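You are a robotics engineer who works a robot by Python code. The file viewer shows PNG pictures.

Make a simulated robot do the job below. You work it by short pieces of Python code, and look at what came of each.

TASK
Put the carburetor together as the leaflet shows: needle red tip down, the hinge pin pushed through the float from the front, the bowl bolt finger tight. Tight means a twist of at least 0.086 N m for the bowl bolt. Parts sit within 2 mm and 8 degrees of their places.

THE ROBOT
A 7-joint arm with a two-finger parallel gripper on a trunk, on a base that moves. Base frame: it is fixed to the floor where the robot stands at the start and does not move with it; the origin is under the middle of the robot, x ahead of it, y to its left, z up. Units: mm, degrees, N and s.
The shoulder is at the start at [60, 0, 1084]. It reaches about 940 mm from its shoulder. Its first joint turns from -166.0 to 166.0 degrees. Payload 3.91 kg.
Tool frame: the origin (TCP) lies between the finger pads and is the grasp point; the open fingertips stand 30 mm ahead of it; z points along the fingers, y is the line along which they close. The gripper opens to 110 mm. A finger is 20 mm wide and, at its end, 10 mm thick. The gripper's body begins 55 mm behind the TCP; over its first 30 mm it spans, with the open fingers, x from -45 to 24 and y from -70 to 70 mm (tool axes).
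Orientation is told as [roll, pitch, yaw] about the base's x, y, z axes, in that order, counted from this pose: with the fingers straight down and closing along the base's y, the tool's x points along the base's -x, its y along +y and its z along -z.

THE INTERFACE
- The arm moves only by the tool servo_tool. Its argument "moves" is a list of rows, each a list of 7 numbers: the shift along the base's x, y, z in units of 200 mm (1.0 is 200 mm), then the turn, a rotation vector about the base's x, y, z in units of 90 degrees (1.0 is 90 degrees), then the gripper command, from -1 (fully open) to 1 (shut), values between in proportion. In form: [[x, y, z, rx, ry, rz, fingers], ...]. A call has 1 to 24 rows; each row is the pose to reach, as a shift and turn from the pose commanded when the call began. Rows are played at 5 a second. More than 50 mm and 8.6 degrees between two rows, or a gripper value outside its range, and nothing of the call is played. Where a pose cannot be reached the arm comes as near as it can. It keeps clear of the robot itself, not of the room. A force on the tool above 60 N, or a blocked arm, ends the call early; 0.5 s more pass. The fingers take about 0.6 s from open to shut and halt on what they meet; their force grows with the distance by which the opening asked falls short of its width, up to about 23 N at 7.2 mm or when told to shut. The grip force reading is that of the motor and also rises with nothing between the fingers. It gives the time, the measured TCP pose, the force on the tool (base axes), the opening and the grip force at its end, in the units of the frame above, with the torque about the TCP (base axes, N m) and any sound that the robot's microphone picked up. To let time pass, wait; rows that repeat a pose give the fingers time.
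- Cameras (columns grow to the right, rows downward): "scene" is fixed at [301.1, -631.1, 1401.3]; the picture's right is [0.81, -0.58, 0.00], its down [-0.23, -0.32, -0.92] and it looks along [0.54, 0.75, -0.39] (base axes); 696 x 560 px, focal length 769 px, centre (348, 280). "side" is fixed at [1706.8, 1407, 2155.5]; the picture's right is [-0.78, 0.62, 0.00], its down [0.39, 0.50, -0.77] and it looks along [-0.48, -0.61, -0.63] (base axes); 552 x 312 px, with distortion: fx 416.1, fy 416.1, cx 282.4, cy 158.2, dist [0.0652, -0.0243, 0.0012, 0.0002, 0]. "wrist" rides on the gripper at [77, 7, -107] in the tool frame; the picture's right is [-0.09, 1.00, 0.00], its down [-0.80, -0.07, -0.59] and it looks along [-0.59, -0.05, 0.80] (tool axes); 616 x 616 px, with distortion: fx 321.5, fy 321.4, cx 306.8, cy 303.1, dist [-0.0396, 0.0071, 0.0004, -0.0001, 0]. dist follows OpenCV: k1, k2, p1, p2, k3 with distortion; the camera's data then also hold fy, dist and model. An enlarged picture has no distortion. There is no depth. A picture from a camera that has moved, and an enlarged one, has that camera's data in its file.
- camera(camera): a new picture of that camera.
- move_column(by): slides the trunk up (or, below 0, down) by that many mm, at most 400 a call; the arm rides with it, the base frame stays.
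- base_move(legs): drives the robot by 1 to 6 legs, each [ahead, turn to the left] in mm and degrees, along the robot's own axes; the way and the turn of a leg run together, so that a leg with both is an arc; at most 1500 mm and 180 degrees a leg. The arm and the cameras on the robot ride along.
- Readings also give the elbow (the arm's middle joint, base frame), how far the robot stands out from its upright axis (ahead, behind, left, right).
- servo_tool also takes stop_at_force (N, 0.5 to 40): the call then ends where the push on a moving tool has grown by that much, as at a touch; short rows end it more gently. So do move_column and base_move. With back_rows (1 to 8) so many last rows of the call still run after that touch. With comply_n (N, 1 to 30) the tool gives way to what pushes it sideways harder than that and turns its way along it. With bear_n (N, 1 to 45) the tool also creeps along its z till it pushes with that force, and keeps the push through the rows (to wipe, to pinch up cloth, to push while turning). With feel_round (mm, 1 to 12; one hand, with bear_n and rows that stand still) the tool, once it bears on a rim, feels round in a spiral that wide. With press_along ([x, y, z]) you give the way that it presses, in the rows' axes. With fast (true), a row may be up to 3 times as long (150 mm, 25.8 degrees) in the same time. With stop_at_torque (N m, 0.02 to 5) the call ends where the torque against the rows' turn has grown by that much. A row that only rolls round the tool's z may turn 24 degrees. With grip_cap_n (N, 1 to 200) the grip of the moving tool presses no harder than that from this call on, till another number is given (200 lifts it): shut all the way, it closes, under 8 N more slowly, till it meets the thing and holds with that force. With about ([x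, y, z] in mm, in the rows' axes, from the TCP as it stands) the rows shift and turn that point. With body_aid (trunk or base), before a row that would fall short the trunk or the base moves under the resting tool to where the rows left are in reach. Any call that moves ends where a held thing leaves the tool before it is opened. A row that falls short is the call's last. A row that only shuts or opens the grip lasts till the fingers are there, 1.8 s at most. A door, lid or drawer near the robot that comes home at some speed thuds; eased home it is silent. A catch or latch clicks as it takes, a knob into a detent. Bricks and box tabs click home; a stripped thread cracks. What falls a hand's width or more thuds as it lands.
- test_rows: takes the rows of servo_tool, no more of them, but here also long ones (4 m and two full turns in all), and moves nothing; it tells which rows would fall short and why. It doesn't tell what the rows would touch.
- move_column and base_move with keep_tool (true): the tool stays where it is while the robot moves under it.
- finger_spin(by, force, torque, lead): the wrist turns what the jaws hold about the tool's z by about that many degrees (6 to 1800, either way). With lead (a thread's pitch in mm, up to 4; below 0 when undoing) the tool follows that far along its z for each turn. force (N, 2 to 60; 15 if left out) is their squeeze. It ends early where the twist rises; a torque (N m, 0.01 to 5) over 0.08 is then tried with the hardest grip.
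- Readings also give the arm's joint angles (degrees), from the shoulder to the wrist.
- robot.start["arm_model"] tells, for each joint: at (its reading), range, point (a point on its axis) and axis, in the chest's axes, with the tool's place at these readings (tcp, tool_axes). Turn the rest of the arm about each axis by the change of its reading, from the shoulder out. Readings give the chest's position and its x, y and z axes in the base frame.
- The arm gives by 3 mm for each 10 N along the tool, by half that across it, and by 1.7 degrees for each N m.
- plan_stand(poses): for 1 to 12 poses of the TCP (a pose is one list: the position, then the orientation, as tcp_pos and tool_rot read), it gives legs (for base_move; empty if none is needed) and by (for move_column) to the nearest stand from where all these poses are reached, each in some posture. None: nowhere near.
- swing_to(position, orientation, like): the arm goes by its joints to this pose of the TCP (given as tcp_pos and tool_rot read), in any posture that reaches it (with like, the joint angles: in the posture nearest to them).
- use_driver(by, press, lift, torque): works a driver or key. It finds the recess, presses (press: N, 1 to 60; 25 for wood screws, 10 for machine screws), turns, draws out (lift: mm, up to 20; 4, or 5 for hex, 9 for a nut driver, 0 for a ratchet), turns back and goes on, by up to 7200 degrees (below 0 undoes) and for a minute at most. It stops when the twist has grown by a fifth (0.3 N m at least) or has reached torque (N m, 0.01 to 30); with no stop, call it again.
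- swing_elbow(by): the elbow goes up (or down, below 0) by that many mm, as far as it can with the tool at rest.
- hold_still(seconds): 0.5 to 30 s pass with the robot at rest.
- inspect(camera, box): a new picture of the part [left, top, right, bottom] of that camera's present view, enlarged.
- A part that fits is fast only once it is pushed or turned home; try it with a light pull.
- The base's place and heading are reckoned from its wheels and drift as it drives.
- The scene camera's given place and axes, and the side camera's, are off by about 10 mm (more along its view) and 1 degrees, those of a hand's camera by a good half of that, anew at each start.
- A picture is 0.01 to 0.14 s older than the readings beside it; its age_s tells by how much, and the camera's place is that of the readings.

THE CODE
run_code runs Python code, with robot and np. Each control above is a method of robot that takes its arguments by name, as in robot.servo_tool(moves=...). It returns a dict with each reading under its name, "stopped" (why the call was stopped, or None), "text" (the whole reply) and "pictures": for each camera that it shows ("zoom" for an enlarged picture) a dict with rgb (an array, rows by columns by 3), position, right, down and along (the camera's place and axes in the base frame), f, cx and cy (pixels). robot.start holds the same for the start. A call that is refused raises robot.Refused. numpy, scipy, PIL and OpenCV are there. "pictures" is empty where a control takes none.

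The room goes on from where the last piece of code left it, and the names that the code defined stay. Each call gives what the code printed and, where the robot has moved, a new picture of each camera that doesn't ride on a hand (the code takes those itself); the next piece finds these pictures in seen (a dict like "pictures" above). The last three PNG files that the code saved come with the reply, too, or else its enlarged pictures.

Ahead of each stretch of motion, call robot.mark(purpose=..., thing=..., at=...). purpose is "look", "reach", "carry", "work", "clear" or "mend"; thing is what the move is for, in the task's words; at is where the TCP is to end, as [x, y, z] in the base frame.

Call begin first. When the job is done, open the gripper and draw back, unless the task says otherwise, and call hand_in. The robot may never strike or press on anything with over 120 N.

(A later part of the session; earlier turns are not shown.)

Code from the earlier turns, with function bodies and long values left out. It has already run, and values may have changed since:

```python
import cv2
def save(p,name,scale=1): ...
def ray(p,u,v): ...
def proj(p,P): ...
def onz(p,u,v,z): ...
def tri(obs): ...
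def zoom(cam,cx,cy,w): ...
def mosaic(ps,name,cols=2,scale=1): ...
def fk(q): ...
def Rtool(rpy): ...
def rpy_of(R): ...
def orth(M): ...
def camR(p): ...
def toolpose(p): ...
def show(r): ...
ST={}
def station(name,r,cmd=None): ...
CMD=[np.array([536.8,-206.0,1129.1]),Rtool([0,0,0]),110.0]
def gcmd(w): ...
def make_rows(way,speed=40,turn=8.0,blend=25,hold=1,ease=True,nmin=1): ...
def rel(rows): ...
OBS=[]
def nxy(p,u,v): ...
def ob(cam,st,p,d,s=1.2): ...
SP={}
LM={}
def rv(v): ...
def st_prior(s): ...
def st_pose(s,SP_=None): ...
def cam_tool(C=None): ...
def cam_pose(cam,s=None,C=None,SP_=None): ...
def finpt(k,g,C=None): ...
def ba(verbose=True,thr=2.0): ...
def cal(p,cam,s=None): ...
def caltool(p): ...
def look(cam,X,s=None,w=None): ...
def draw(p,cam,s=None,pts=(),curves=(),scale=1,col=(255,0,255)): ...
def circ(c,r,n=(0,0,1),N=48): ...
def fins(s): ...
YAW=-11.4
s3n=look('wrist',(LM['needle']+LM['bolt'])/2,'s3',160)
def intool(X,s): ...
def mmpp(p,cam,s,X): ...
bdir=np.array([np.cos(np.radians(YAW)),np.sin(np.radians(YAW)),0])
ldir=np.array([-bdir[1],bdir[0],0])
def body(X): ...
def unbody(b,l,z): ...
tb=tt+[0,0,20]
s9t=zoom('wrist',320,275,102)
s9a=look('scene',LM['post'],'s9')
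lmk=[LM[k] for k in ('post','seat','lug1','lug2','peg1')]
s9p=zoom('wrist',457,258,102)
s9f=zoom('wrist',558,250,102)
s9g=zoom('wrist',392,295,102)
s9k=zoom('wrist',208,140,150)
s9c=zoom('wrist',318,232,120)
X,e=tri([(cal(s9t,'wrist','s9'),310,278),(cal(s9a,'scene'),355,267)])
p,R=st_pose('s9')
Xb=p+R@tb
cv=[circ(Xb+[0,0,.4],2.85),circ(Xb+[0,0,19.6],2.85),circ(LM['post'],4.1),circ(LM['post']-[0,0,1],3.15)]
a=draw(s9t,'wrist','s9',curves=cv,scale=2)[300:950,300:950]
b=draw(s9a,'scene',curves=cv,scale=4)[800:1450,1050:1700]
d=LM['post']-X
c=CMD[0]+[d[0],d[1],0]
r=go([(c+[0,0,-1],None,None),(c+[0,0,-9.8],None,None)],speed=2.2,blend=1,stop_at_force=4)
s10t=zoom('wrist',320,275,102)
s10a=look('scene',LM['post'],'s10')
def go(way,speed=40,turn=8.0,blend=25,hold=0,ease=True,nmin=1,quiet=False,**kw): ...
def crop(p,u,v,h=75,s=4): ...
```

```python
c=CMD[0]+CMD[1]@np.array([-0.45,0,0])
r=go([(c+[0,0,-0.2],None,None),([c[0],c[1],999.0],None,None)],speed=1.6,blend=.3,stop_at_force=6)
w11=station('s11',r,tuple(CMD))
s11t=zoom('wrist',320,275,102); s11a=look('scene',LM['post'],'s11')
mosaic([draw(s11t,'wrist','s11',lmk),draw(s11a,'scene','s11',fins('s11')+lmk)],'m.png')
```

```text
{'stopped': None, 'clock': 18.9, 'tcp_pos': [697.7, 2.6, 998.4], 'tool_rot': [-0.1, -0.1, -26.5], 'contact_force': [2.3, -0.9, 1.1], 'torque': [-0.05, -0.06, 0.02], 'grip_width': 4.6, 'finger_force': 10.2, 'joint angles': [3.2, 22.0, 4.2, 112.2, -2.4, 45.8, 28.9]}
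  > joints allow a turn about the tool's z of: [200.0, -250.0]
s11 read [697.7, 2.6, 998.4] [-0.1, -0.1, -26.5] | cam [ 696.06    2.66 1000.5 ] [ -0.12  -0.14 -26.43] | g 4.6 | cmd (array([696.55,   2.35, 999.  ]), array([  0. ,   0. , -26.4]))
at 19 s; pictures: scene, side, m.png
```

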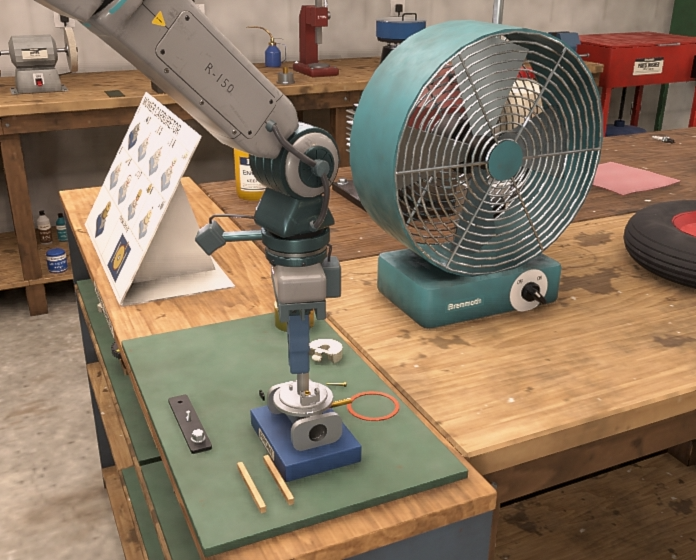

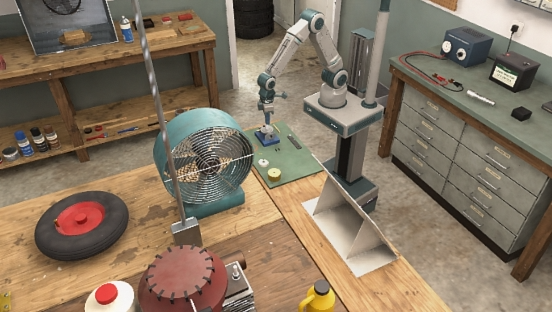

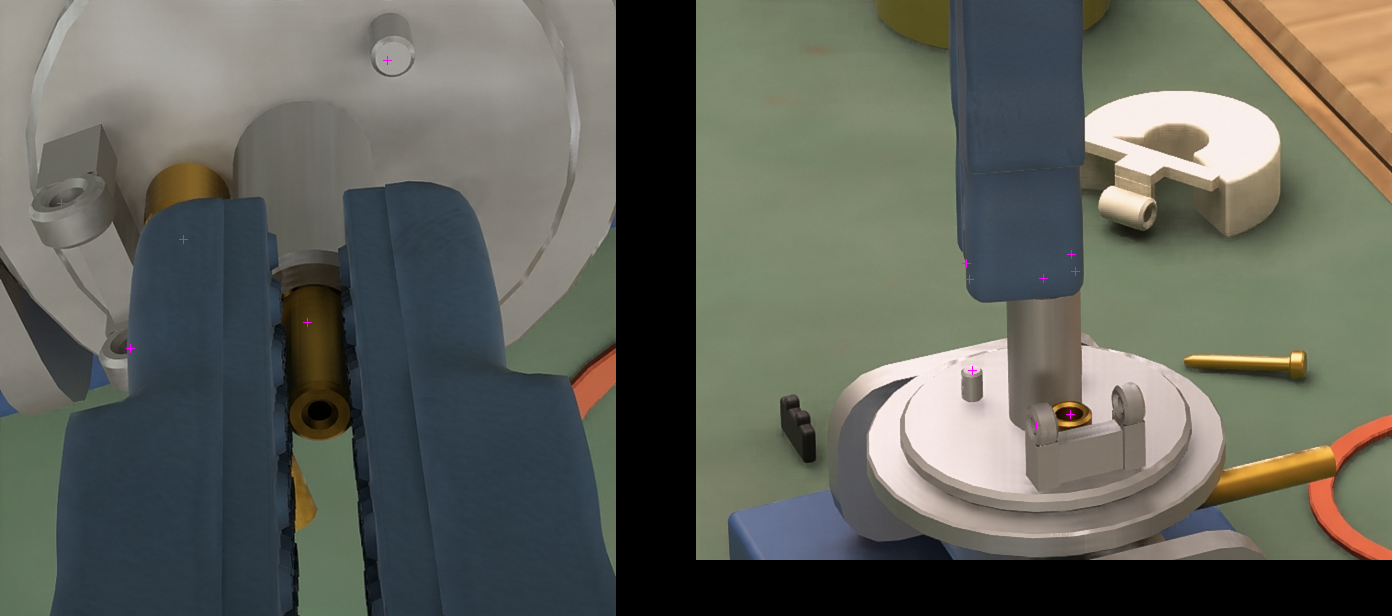

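```python
robot.mark(purpose='clear',thing='brass tube',at=(CMD[0]+[0,0,12]).round(1).tolist())
r=go([(CMD[0],None,18)])
a=zoom('wrist',320,275,102); b=look('scene',LM['post'],'s11')
mosaic([a,b],'m.png')
```

```text
{'stopped': None, 'clock': 19.6, 'tcp_pos': [695.7, 3.6, 999.4], 'tool_rot': [-0.1, -0.1, -26.5], 'contact_force': [0.0, -0.3, 0.1], 'torque': [0.02, 0.02, 0.0], 'grip_width': 17.9, 'finger_force': 0.1, 'joint angles': [3.2, 22.0, 4.2, 112.3, -2.4, 45.7, 29.0]}
  > mean force: [0.2, -0.68, 0.13]
  > joints allow a turn about the tool's z of: [200.0, -250.0]
at 20 s; pictures: scene, side, m.png
```

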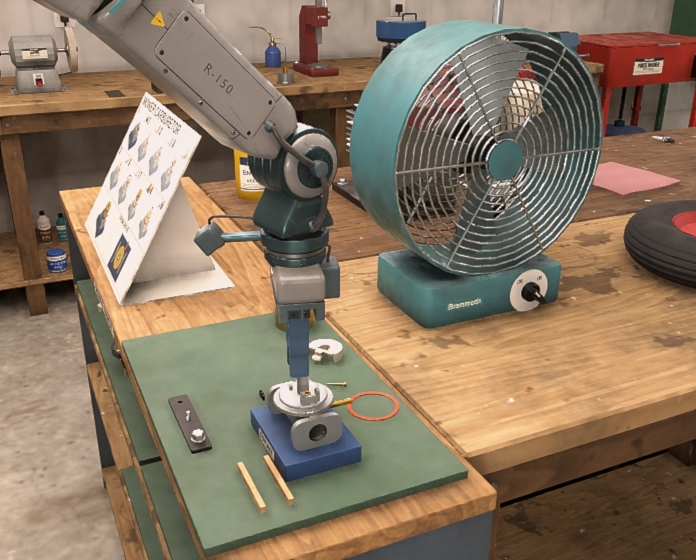

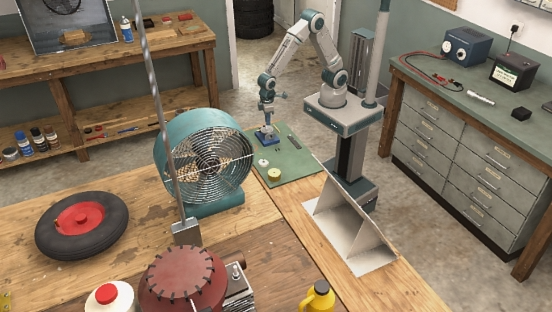

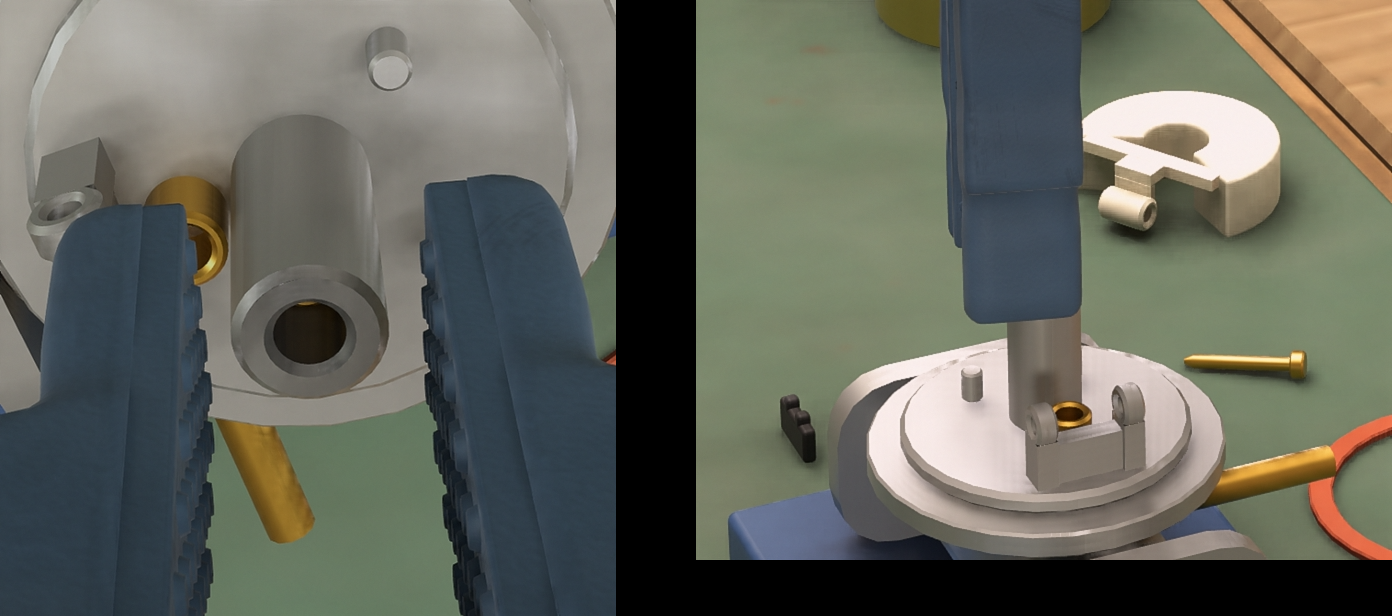

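```python
Rn=Rtool([0,0,YAW+90])
tg=LM['needle']-Rn@np.array([-6,0,24.5])
robot.mark(purpose='reach',thing='needle',at=tg.round(1).tolist())
r=go([(CMD[0]+[-8,9,10],Rtool([0,0,-16]),None),([tg[0]+6,tg[1]-8,975],Rtool([0,0,62]),None),(tg+[0,0,10],Rn,None)],speed=30,turn=8.4,blend=25,hold=1)
w12=station('s12',r,tuple(CMD))
s12t=zoom('wrist',320,275,102); s12a=look('scene',LM['needle'],'s12'); s12b=look('wrist',LM['bolt'],'s12'); s12k=look('wrist',LM['k1b'],'s12',150); s12d=look('side',LM['needle'],None,60)
mosaic([draw(s12t,'wrist','s12',fins('s12')+[LM['needle']]),draw(s12a,'scene','s12',fins('s12')+[LM['needle']]),draw(s12b,'wrist','s12',[LM['bolt']]),w12],'m.png')
for c,p_ in (('wrist',s12t),('scene',s12a)): print(proj(cal(p_,c,'s12'),fins('s12')+[LM['needle']]).round())
```

```text
{'stopped': None, 'clock': 23.0, 'tcp_pos': [608.0, 104.5, 925.6], 'tool_rot': [0.1, 0.0, 78.5], 'contact_force': [0.2, 0.6, -0.1], 'torque': [0.02, -0.02, -0.04], 'grip_width': 17.9, 'finger_force': 0.1, 'joint angles': [5.9, 24.5, 24.9, 129.0, -20.2, 30.2, -43.8]}
  > joints allow a turn about the tool's z of: [300.0, -170.0]
s12 read [608.0, 104.5, 925.6] [0.1, 0.0, 78.5] | cam [607.99 104.24 925.81] [-0.03 -0.08 78.49] | g 17.9 | cmd (array([607.73, 104.16, 923.93]), array([ 0. ,  0. , 78.6]))
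[[185. 203.]
 [207. 401.]
 [425. 184.]
 [431. 384.]
 [316. 315.]]
[[417. 282.]
 [392. 232.]
 [318. 304.]
 [295. 254.]
 [350. 280.]]
at 23 s; pictures: scene, side, m.png
```

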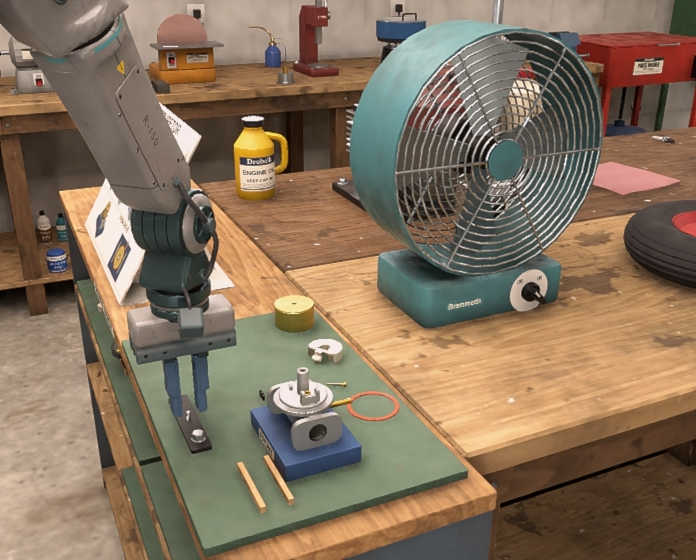

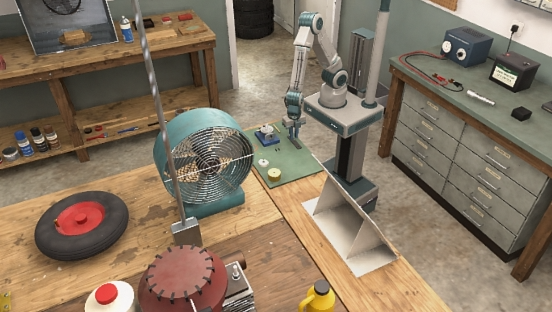

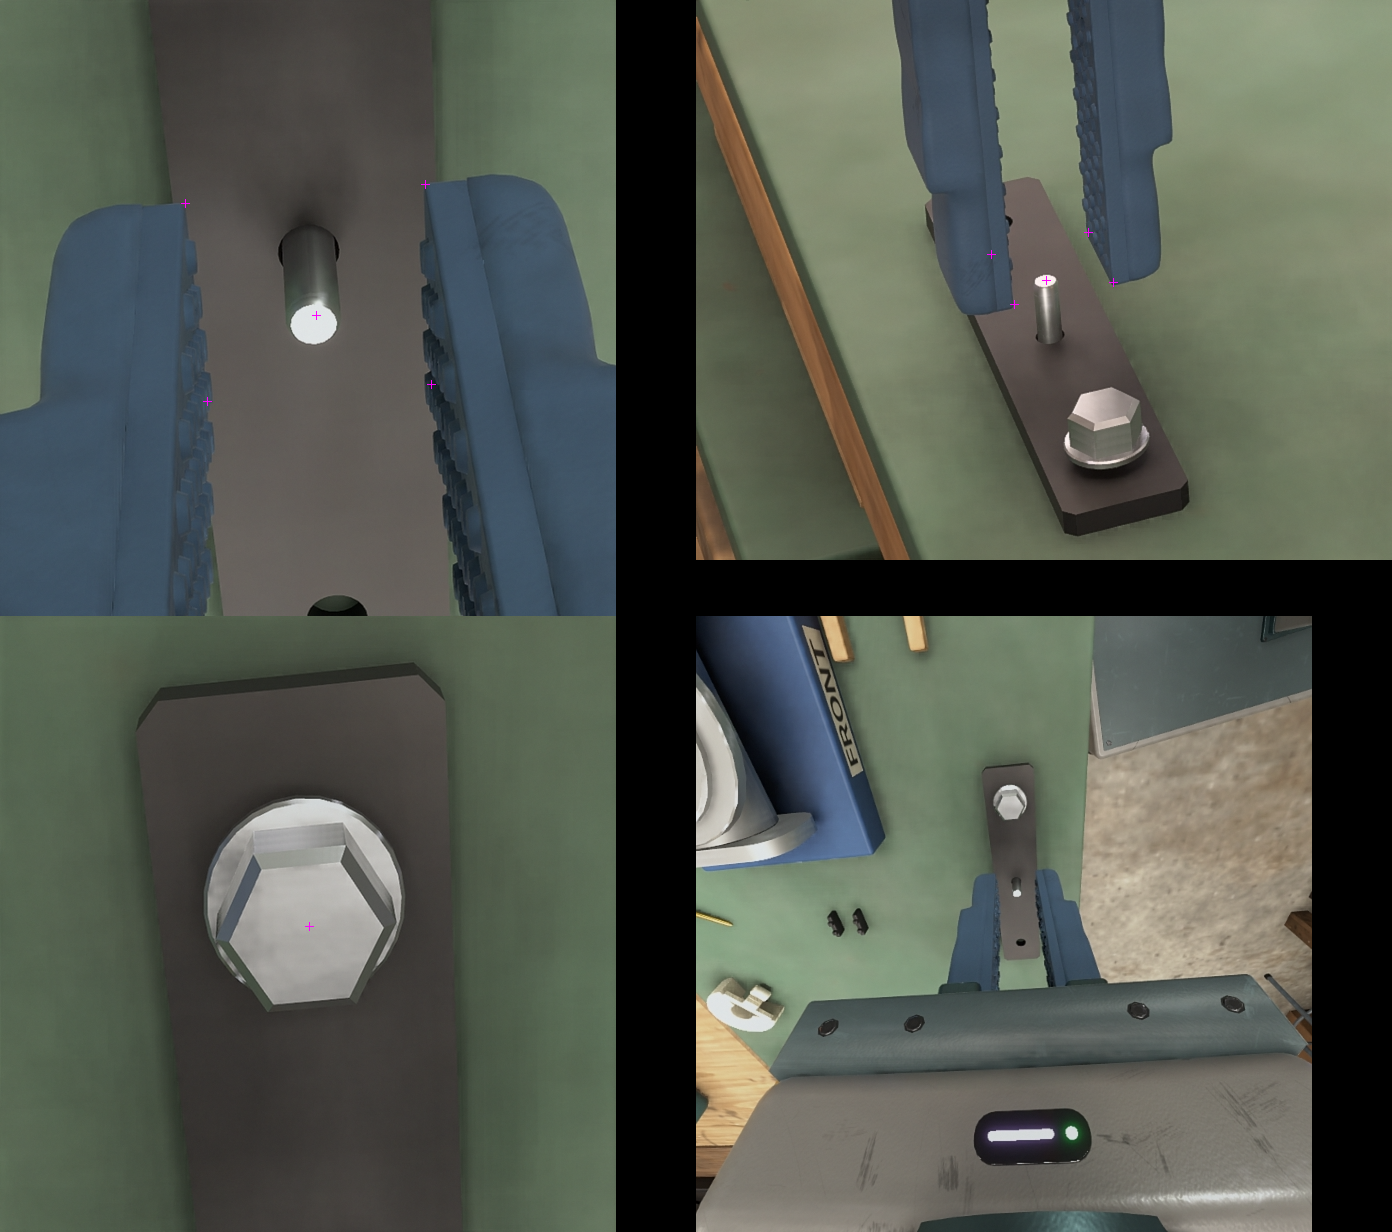

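```python
ob('wrist','s12',s12t,dict(needle=(313.5,324))); ob('wrist','s12',s12b,dict(bolt=(307,316)))
ob('wrist','s12',s12t,{'F+-':(185,204),'F++':(425,184)},2)
ob('scene','s12',s12a,{'F+-':(417,285),'F++':(319,307)},2); ob('scene',None,s12a,dict(needle=(349.5,281),bolt=(408,404)))
_=ba()
print(intool(LM['needle'],'s12'))
s12f=zoom('wrist',52,390,102); s12p=zoom('wrist',52,300,102)
mosaic([draw(s12k,'wrist','s12',[LM['k1b'],LM['k2b']]),s12f,crop(draw(s12a,'scene','s12',fins('s12')),365,280)],'m.png',3)
```

```text
rms 0.49 []
scene [ 2.35  7.41 -5.82 -0.41 -0.2  -0.47] [1.44 1.62 1.57 0.1  0.14 0.1 ]
side [ 5.01 -0.26 -0.47 -0.13  0.16  0.1 ] [8.18 5.94 9.38 0.22 0.26 0.15]
wrist [ 6.44 -6.48 -1.35 -0.07  0.02  0.09] [0.42 0.32 0.4  0.1  0.15 0.08]
fin [ 9.64  0.71 30.  ] [0.06 0.08 0.2 ]
s1 [ 0.03 -0.03 -0.13  0.03 -0.03 -0.03] [ 537.21 -205.71 1128.77] [-0.07 -0.07  0.02]
s12 [-0.25 -0.23 -0.4  -0.01  0.01  0.01] [607.75 104.14 925.31] [ 0.04 -0.03 78.5 ]
s2 [ 0.29  0.47 -0.2  -0.01  0.   -0.01] [ 615.06  -10.03 1059.24] [ 0.   -0.16 -6.88]
s3 [-0.16 -0.17  0.38 -0.01  0.   -0.02] [617.86 151.64 930.  ] [  0.04  -0.15 -11.27]
s5 [-0.11 -0.3   0.39 -0.02  0.    0.01] [ 687.43   24.54 1022.61] [  0.05   0.02 -11.16]
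s6 [ 0.3   0.28  0.08  0.   -0.    0.  ] [658.84  73.49 928.2 ] [ -0.06   0.08 -26.49]
s7 [-0.05 -0.34  0.07 -0.    0.   -0.  ] [659.03  70.71 909.97] [ -0.01   0.05 -26.49]
s9 [-0.06  0.31 -0.18  0.02  0.03  0.03] [ 698.37    1.01 1008.85] [ -0.04   0.1  -26.46]
bolt [600.1   66.19 888.65] [0.29 0.32 0.45]
bowl [854.34 263.48 905.58] [1.   1.02 0.99]
k1a [601.87 -76.71 878.5 ] [0.45 0.41 0.7 ]
k1b [617.76   1.51 878.66] [0.41 0.37 0.75]
k2a [631.28 -82.76 878.51] [0.47 0.42 0.72]
k2b [647.36  -4.34 878.32] [0.45 0.38 0.78]
lug1 [686.75 -17.58 949.63] [0.31 0.28 0.47]
lug2 [703.52 -21.01 949.51] [0.35 0.3  0.49]
needle [608.98 110.22 889.56] [0.3  0.32 0.47]
peg1 [693.13  13.81 943.25] [0.31 0.26 0.47]
peg2 [712.53   9.91 943.45] [0.72 0.33 0.92]
post [700.29   0.21 967.  ] [0.32 0.27 0.45]
seat [698.24 -11.68 944.91] [0.32 0.28 0.47]
tube [617.62 154.04 892.81] [0.35 0.35 0.52]
tube2 [662.7   70.15 892.41] [0.33 0.28 0.53]
[-6.19029676 -0.0182735  35.75004138]
at 23 s; pictures: m.png
```

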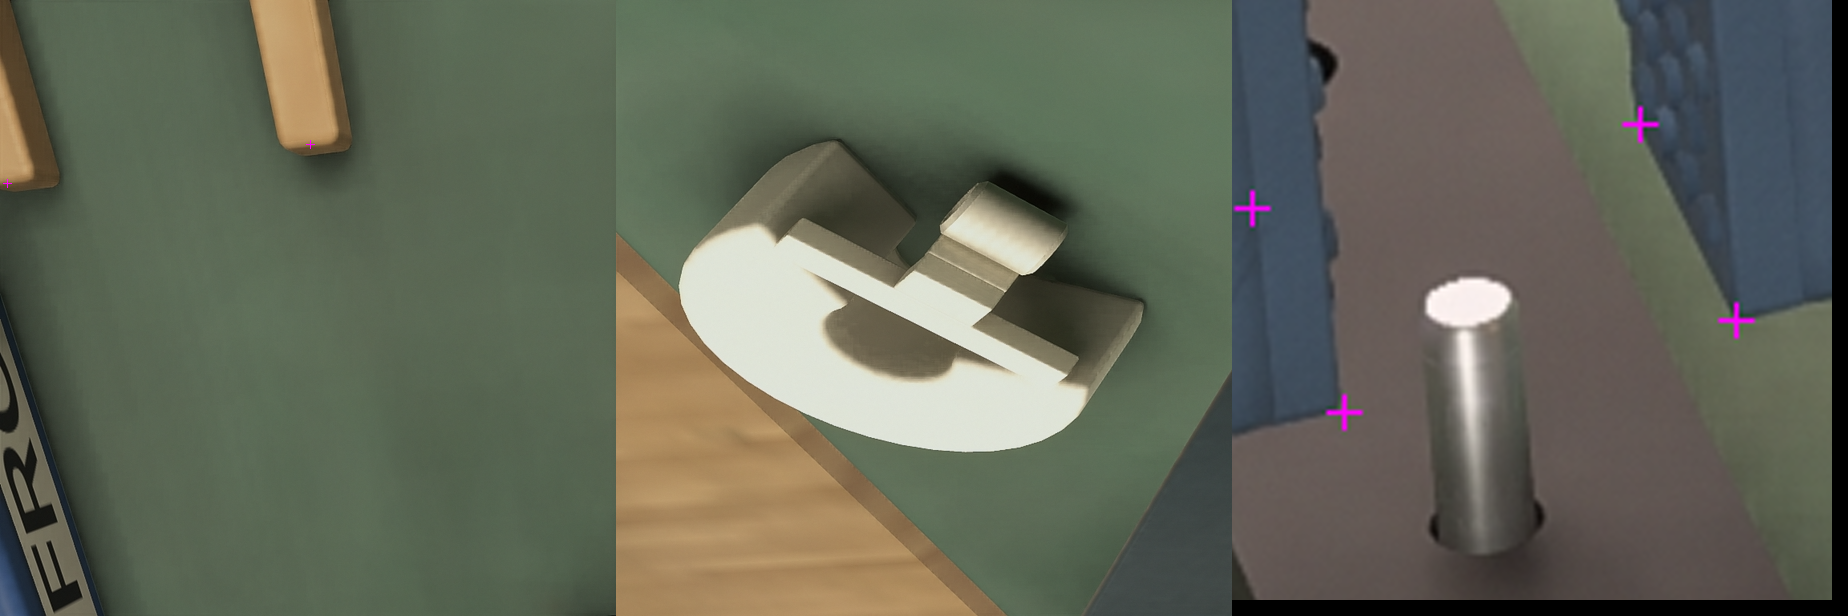

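```python
r=go([(CMD[0]+[0,0.1,-11.3],None,13)],speed=6)
r=go([(CMD[0],None,0)],grip_cap_n=10)
w13=station('s13',r,tuple(CMD))
g0=zoom('wrist',320,275,102); s13a=look('scene',LM['needle'],'s13')
robot.mark(purpose='carry',thing='needle',at=[697,-17.6,984.5])
r=go([(CMD[0]+[0,0,30],None,None)],speed=15,hold=1)
w14=station('s14',r,tuple(CMD))
g1=zoom('wrist',320,275,102); s14a=look('scene',CMD[0]-[0,0,35],'s14')
mosaic([g0,draw(s13a,'scene','s13',fins('s13')),g1,draw(s14a,'scene','s14',fins('s14'))],'m.png')
```

```text
{'stopped': None, 'clock': 23.7, 'tcp_pos': [608.1, 104.5, 912.9], 'tool_rot': [0.1, 0.0, 78.5], 'contact_force': [0.4, -0.2, -0.5], 'torque': [0.03, -0.02, 0.03], 'grip_width': 12.8, 'finger_force': 0.0, 'joint angles': [4.9, 26.1, 23.6, 129.1, -21.5, 28.5, -42.6]}
  > joints allow a turn about the tool's z of: [300.0, -170.0]
{'stopped': None, 'clock': 24.9, 'tcp_pos': [608.0, 105.0, 912.9], 'tool_rot': [0.1, 0.0, 78.5], 'contact_force': [0.3, 0.4, -0.1], 'torque': [0.0, 0.0, 0.05], 'grip_width': 3.7, 'finger_force': 9.9, 'joint angles': [4.7, 26.1, 23.6, 129.1, -21.6, 28.5, -42.5]}
  > mean force: [0.0, 0.14, 0.45]
  > joints allow a turn about the tool's z of: [300.0, -170.0]
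s13 read [608.0, 105.0, 912.9] [0.1, 0.0, 78.5] | cam [608.02 104.28 914.26] [ 0.    0.03 78.54] | g 3.7 | cmd (array([607.73, 104.26, 912.63]), array([ 0. ,  0. , 78.6]))
{'stopped': None, 'clock': 25.7, 'tcp_pos': [608.6, 104.1, 944.3], 'tool_rot': [0.0, 0.0, 78.5], 'contact_force': [0.4, -0.8, 0.8], 'torque': [-0.02, -0.02, 0.01], 'grip_width': 3.7, 'finger_force': 9.7, 'joint angles': [7.5, 22.1, 26.6, 128.5, -18.0, 33.0, -45.7]}
  > joints allow a turn about the tool's z of: [300.0, -170.0]
s14 read [608.6, 104.1, 944.3] [0.0, 0.0, 78.5] | cam [607.98 103.42 943.7 ] [-0.14  0.02 78.47] | g 3.7 | cmd (array([607.73, 104.26, 942.63]), array([ 0. ,  0. , 78.6]))
at 26 s; pictures: scene, side, m.png
```

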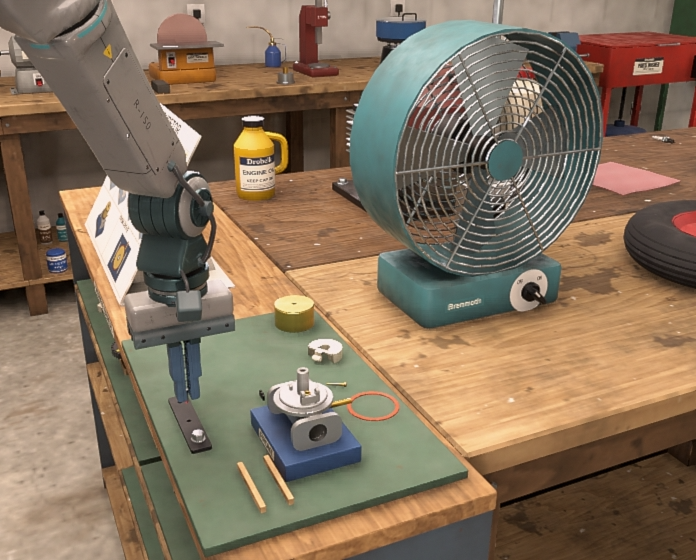

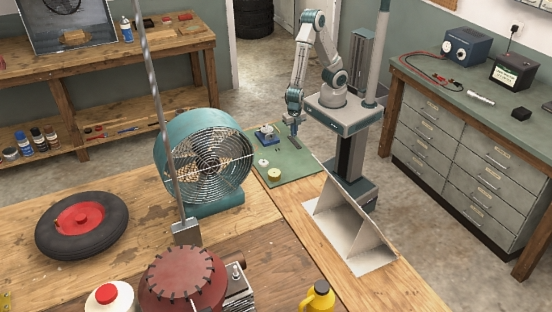

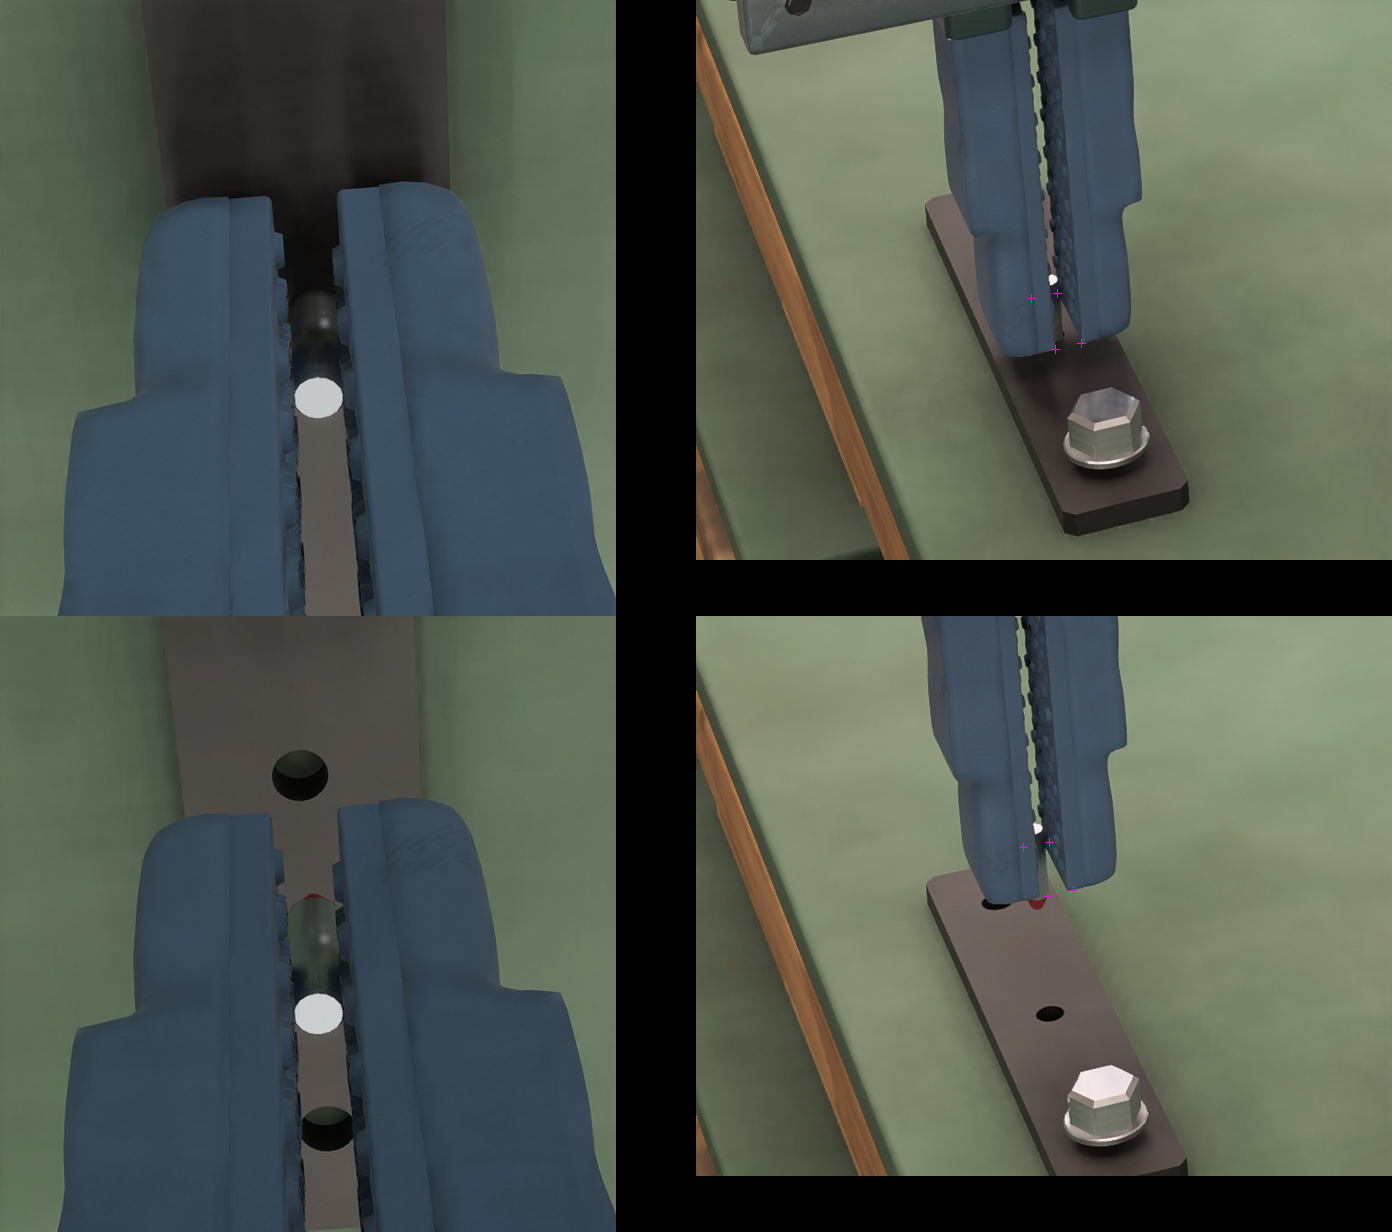

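```python
ob('wrist','s13',g0,dict(needle=(318.5,398))); ob('scene','s13',s13a,{'F+-':(385,344),'F++':(359,350)},2)
ob('wrist','s14',g1,dict(Tntop=(318.5,398),Tntip=(313,284),nhole=(300,159.5))); ob('scene','s14',s14a,dict(Tntip=(341,291),nhole=(354,397.5))); ob('scene','s14',s14a,{'F+-':(375,276),'F++':(349,282)},2.5)
ob('scene','s13',s13a,dict(Tntop=(350,280)),2); ob('wrist','s3',s3n,dict(nhole=(491,253)),2)
_=ba(False); print(LM['Tntop'],LM['Tntip'],intool(LM['needle'],'s13'))
nt=LM['Tntip'].copy()
def tcp_for(X,pt,R): return np.array(X,float)-R@np.array(pt,float)
hov=tcp_for(unbody(0,-12.5,960),nt,Rn); via=tcp_for(unbody(-30,-4,976),nt,Rn)
r=go([(CMD[0]+[22,-30,48],None,None),(via,None,None),(hov,None,None)],speed=26,blend=22,hold=1)
w15=station('s15',r,tuple(CMD))
lmk=[LM[k] for k in ('post','seat','lug1','lug2','peg1','peg2')]
s15t=zoom('wrist',320,275,102); s15a=look('scene',LM['post'],'s15'); s15c=zoom('wrist',316,250,150)
mosaic([draw(s15t,'wrist','s15',lmk),draw(s15a,'scene','s15',fins('s15')),draw(s15c,'wrist','s15',lmk),w15],'m.png')
```

```text
rms 0.5 []
[-6.13708312 -0.05546695 23.95828315] [-6.00014061  0.2544946  41.99378023] [-6.14389126 -0.04184782 23.99910049]
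{'stopped': None, 'clock': 27.9, 'tcp_pos': [698.3, -17.7, 1000.2], 'tool_rot': [0.1, 0.0, 78.5], 'contact_force': [0.3, 0.0, 1.1], 'torque': [0.01, 0.01, -0.04], 'grip_width': 3.7, 'finger_force': 10.1, 'joint angles': [23.0, 24.3, 25.4, 111.5, -13.8, 47.3, -68.5]}
  > joints allow a turn about the tool's z of: [310.0, -150.0]
s15 read [698.3, -17.7, 1000.2] [0.1, 0.0, 78.5] | cam [ 700.13  -18.04 1000.8 ] [-0.04  0.01 78.44] | g 3.7 | cmd (array([ 696.98,  -17.95, 1001.99]), array([ 0. ,  0. , 78.6]))
at 28 s; pictures: scene, side, m.png
```

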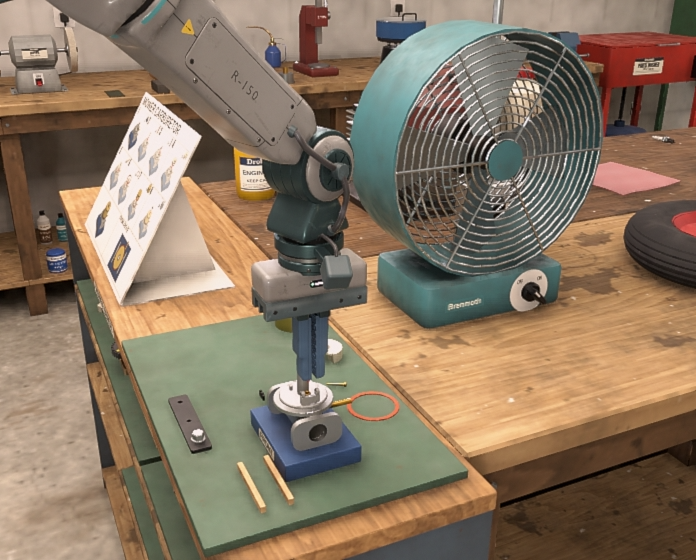

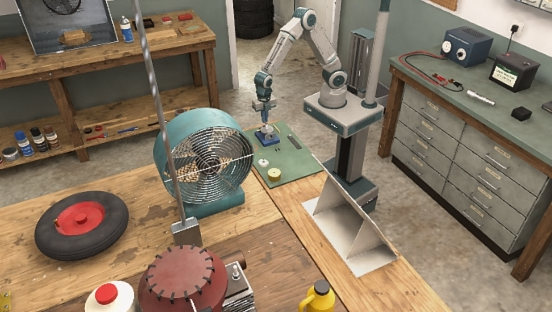

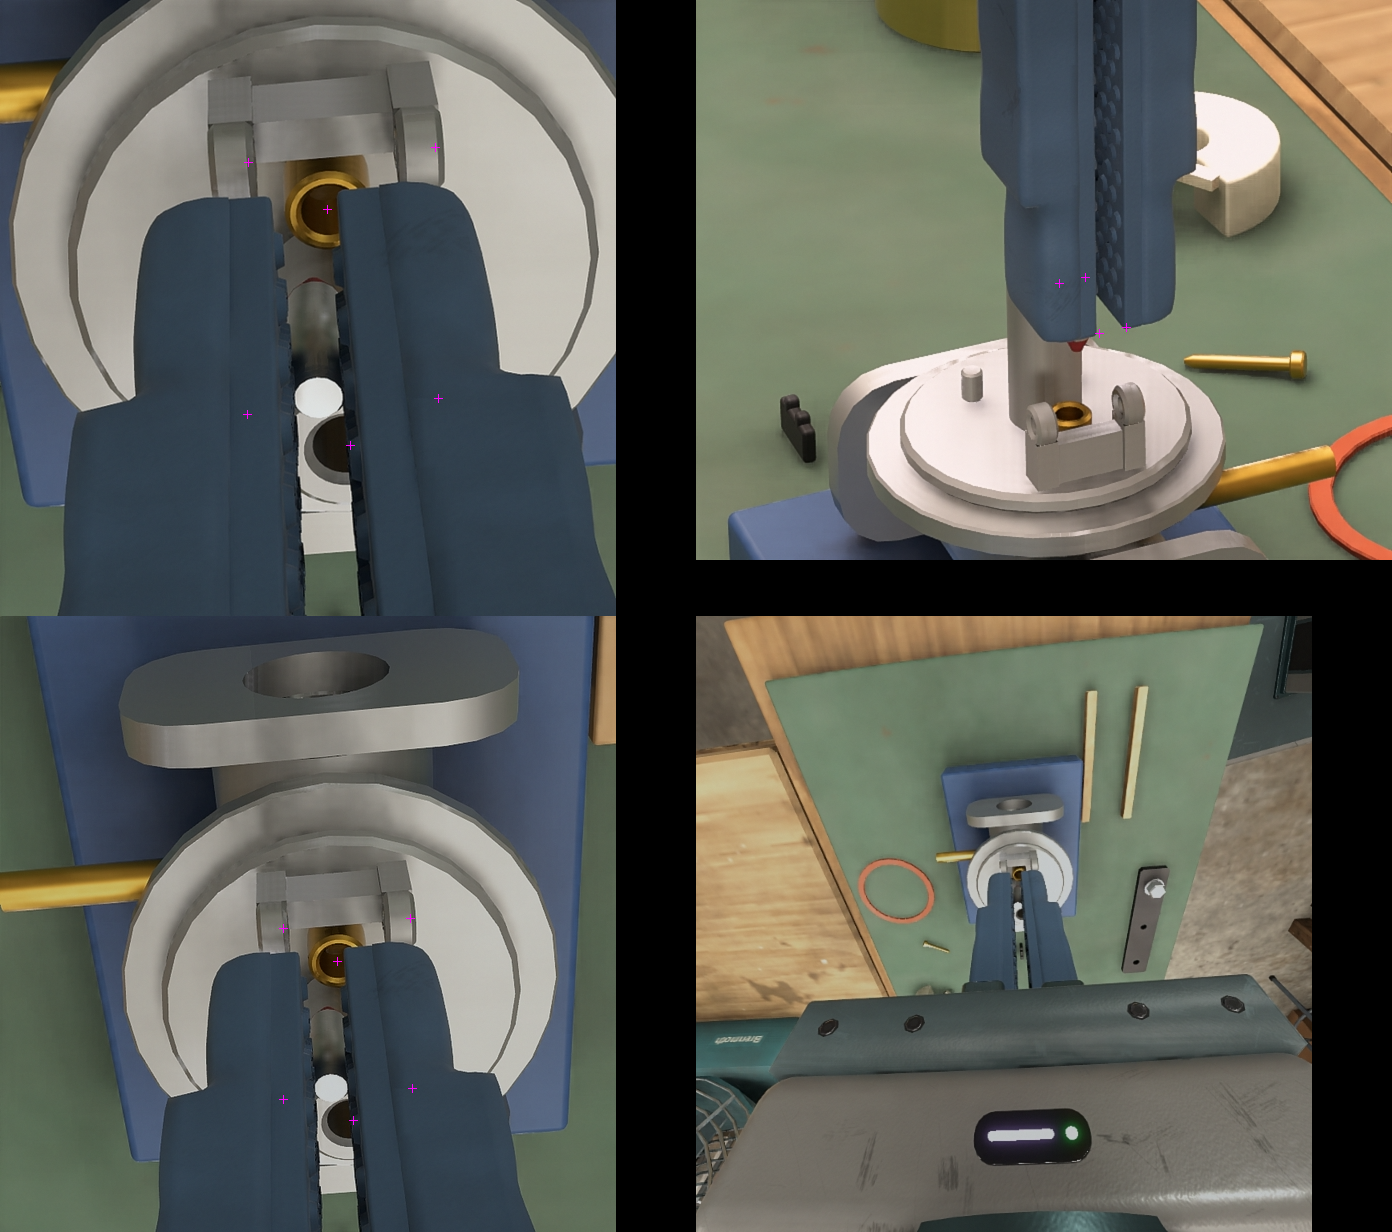

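```python
s15b=look('wrist',(LM['bolt']+LM['nhole'])/2,'s15'); s15k=look('wrist',(LM['k1a']+LM['k2b'])/2,'s15',160); s15g=zoom('wrist',200,275,102); s15p=zoom('wrist',238,325,102)
ob('wrist','s15',s15t,dict(seat=(327,210))); ob('wrist','s15',s15t,dict(post=(350,448)),2)
ob('scene','s15',s15a,dict(Tntip=(381,349.5))); ob('scene','s15',s15a,{'F+-':(428,329),'F++':(400,335)},2.5)
_=ba(False)
mosaic([draw(s15b,'wrist','s15',[LM['bolt'],LM['nhole']]),draw(s15k,'wrist','s15',[LM[k] for k in ('k1a','k1b','k2a','k2b')]),s15g,s15p],'m.png')
def world(pt,s):
    p,R=st_pose(s); return p+R@np.array(pt,float)
print(LM['Tntop'],LM['Tntip'],body(world(LM['Tntip'],'s15')),body(world(LM['Tntop'],'s15')),body(LM['seat']),[body(f).round(1) for f in fins('s15')])
```

```text
rms 0.5 []
[-6.14252266 -0.05858492 23.96130007] [-6.14713472  0.26990437 42.20014402] [  2.06891222 -11.69977962 957.97580381] [  2.4058689  -11.70459724 976.21449323] [  0.36108098 -12.0794894  945.07036293] [array([  4.9, -27.5, 970.2]), array([  4.9,  -8.2, 970.2]), array([ -0.3, -27.5, 970.2]), array([ -0.2,  -8.2, 970.2])]
at 28 s; pictures: m.png
```

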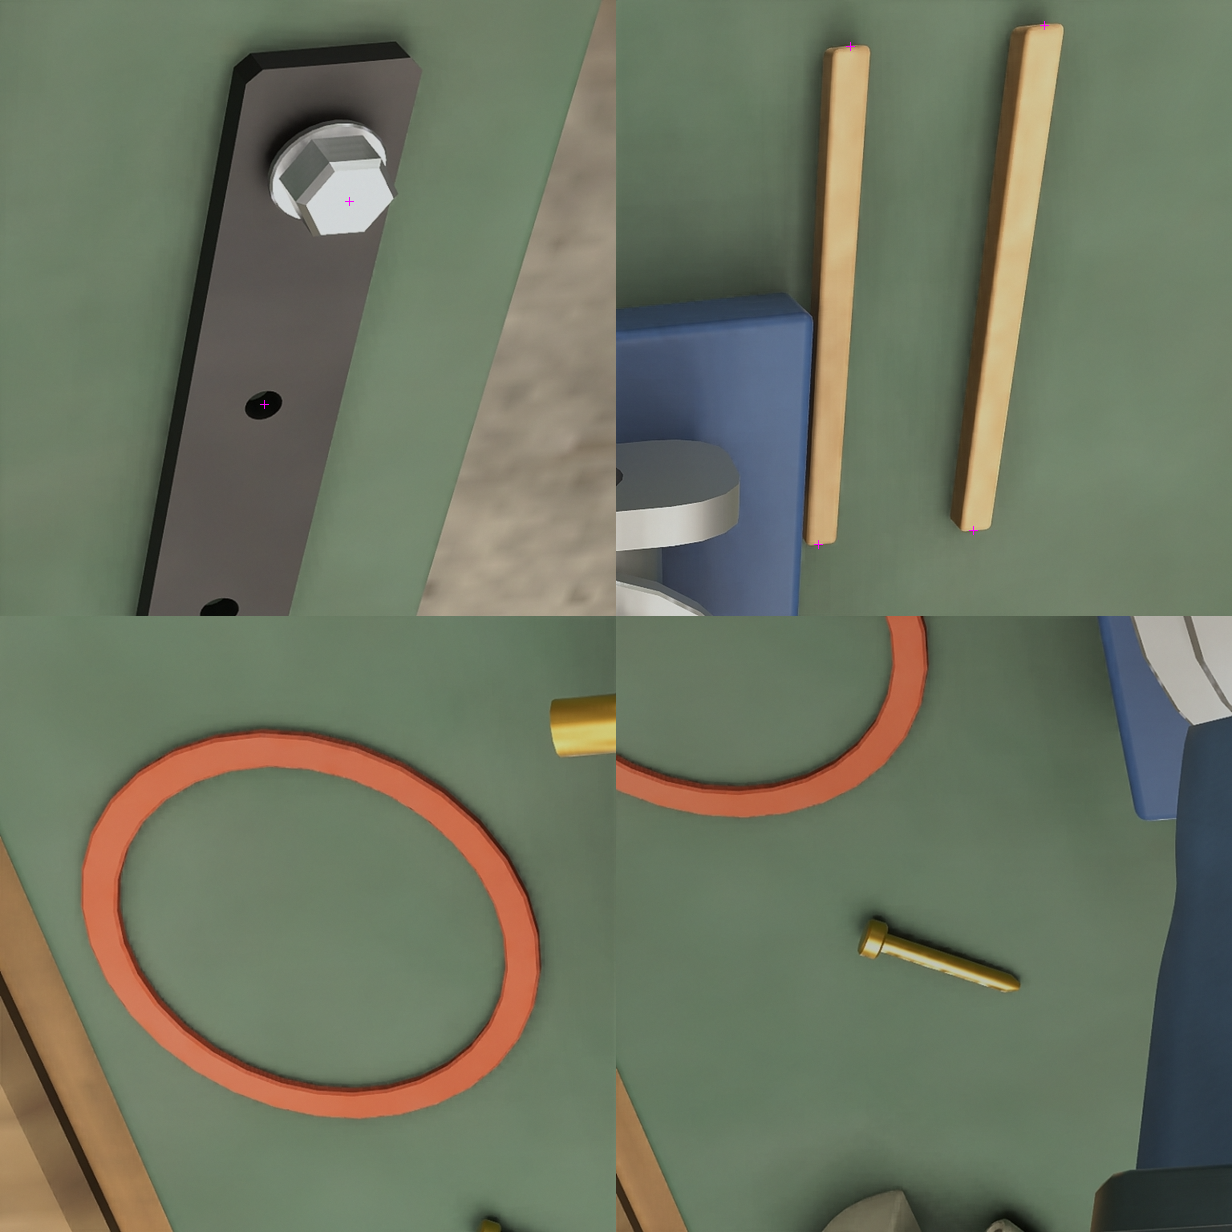

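```python
ob('wrist','s15',s15b,dict(bolt=(349,202),nhole=(263.5,405))); ob('wrist','s15',s15k,dict(k2a=(236,46),k2b=(206,544),k1a=(429,25),k1b=(360,530)),2.5)
c=CMD[0]-1.6*bdir-0.45*ldir
r=go([(c+[0,0,-2.5],None,None),(c+[0,0,-11.5],None,None)],speed=4.5,blend=2,hold=1)
w16=station('s16',r,tuple(CMD))
lmk=[LM[k] for k in ('post','seat','lug1','lug2','peg1','peg2')]
s16t=zoom('wrist',320,275,102); s16a=look('scene',LM['post'],'s16'); s16b=look('wrist',(LM['bolt']+LM['nhole'])/2,'s16')
mosaic([draw(s16t,'wrist','s16',lmk),crop(draw(s16a,'scene','s16',fins('s16')),390,390),draw(s16b,'wrist','s16',[LM['bolt'],LM['nhole']])],'m.png',3)
```

```text
{'stopped': None, 'clock': 29.0, 'tcp_pos': [695.9, -18.1, 991.2], 'tool_rot': [0.1, 0.0, 78.5], 'contact_force': [0.6, -0.3, 0.7], 'torque': [-0.02, 0.01, 0.01], 'grip_width': 3.7, 'finger_force': 9.5, 'joint angles': [22.9, 24.7, 25.1, 112.7, -14.3, 45.8, -68.1]}
  > joints allow a turn about the tool's z of: [310.0, -150.0]
s16 read [695.9, -18.1, 991.2] [0.1, 0.0, 78.5] | cam [696.   -18.19 991.23] [ 0.05  0.05 78.41] | g 3.7 | cmd (array([695.32, -18.07, 990.49]), array([ 0. ,  0. , 78.6]))
at 29 s; pictures: scene, side, m.png
```

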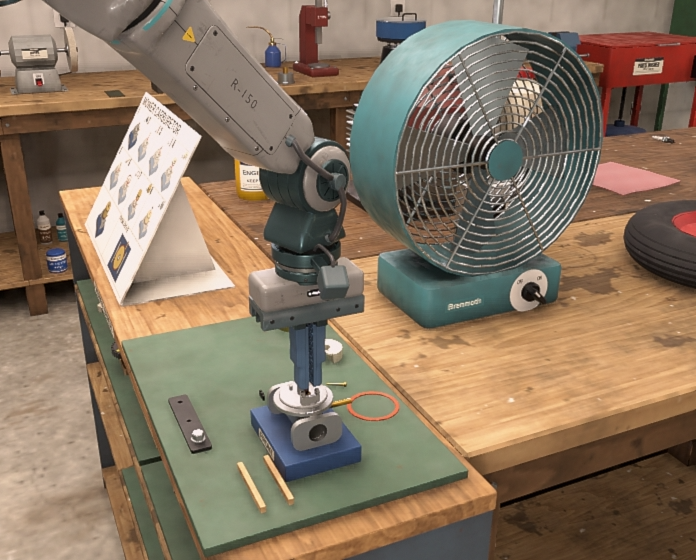

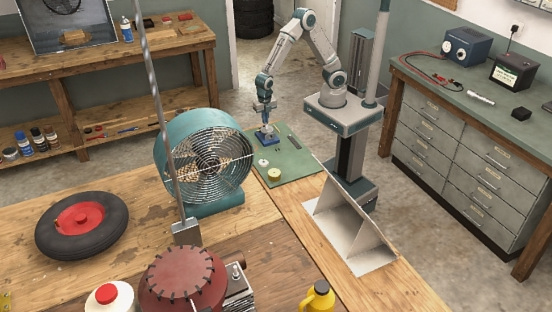

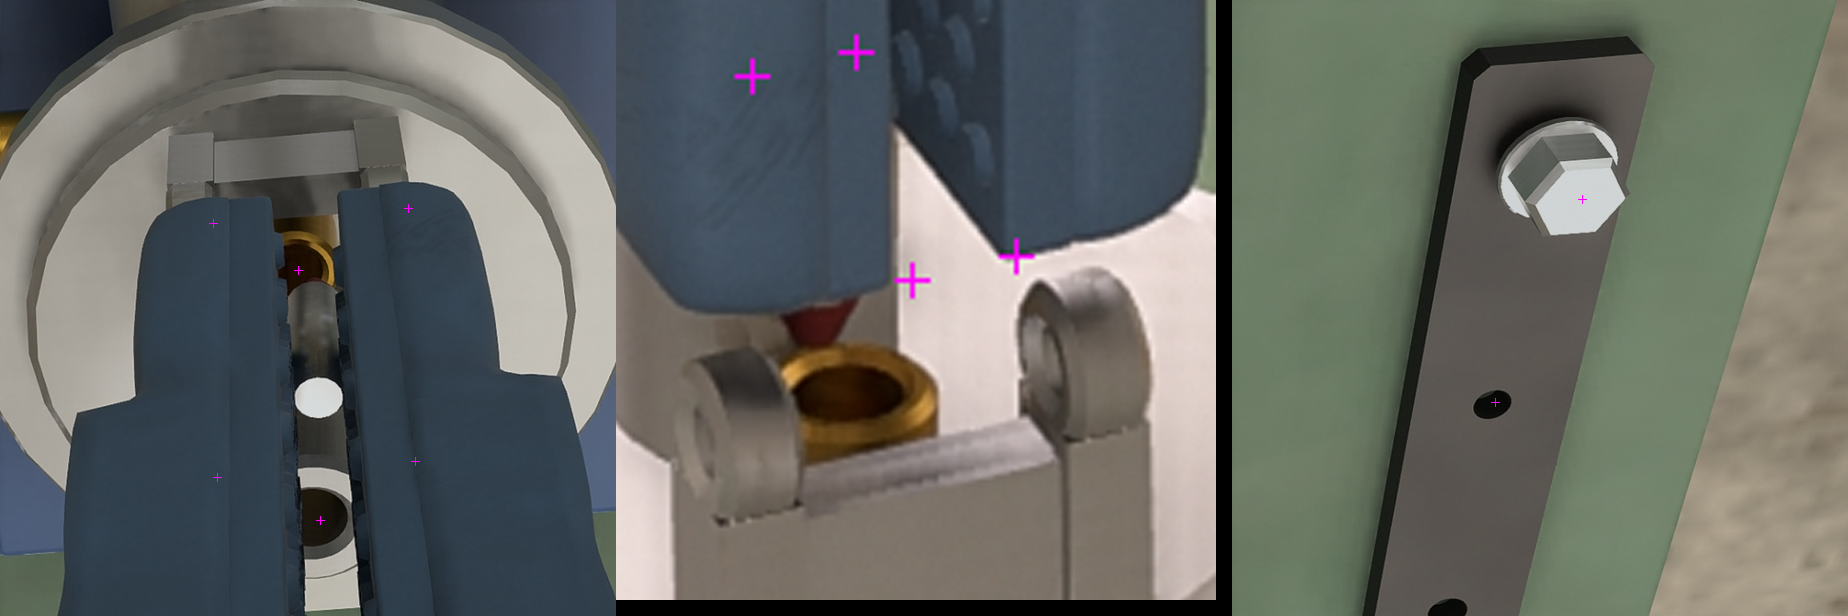

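```python
def uncrop(x,y,u,v,h=75,s=4): return (u-h+x/s, v-h+y/s)
ob('wrist','s16',s16t,dict(seat=(294,271),post=(314,518)),2)
ob('wrist','s16',s16b,dict(bolt=(349,202),nhole=(260.5,404)))
ob('scene','s16',s16a,dict(Tntip=uncrop(201,340,390,390))); ob('scene','s16',s16a,{'F+-':uncrop(388,257,390,390),'F++':uncrop(277,286,390,390),'F--':uncrop(228,56,390,390)},2)
OBS.pop()
_=ba(False)
print(LM['Tntop'],LM['Tntip'],body(world(LM['Tntip'],'s16')),body(world(LM['Tntop'],'s16')),body(LM['seat']),[body(f).round(1) for f in fins('s16')])
for s in SP:
    if ST[s]['cmd'] is not None: print(s,(st_pose(s)[0]-ST[s]['cmd'][0]).round(2),(rpy_of(st_pose(s)[1])-rpy_of(ST[s]['cmd'][1])).round(2))
```

```text
rms 0.5 []
[-6.1497148  -0.05768078 23.95903809] [-6.21089863  0.27359944 42.32333387] [ -1.52624075 -12.44351931 948.58056082] [ -1.17882443 -12.49042958 966.94460043] [  0.30600569 -12.0709924  945.04933757] [array([  1.3, -28.3, 960.9]), array([  1.3,  -9. , 960.9]), array([ -3.8, -28.3, 960.9]), array([ -3.8,  -9. , 960.9])]
s2 [ 3.2  -0.08 -0.61] [ 0.01 -0.16  0.1 ]
s3 [ 2.58 -1.07 -1.03] [ 0.04 -0.15  0.13]
s5 [-0.02 -0.64  1.11] [0.05 0.01 0.24]
s6 [0.03 1.46 0.83] [-0.06  0.08 -0.09]
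s7 [ 0.16  0.1  -0.63] [-0.01  0.05 -0.09]
s9 [ 1.07 -0.73  0.41] [-0.04  0.1  -0.06]
s12 [0.26 0.03 1.38] [ 0.04 -0.03 -0.1 ]
s13 [0.25 0.02 0.9 ] [ 0.05  0.02 -0.08]
s14 [-0.09 -0.29  1.41] [-0.05  0.   -0.11]
s15 [ 2.21  0.13 -1.83] [ 0.04 -0.01 -0.12]
s16 [0.23 0.18 0.41] [ 0.05  0.05 -0.13]
at 29 s; pictures: none, as the robot has not moved
```

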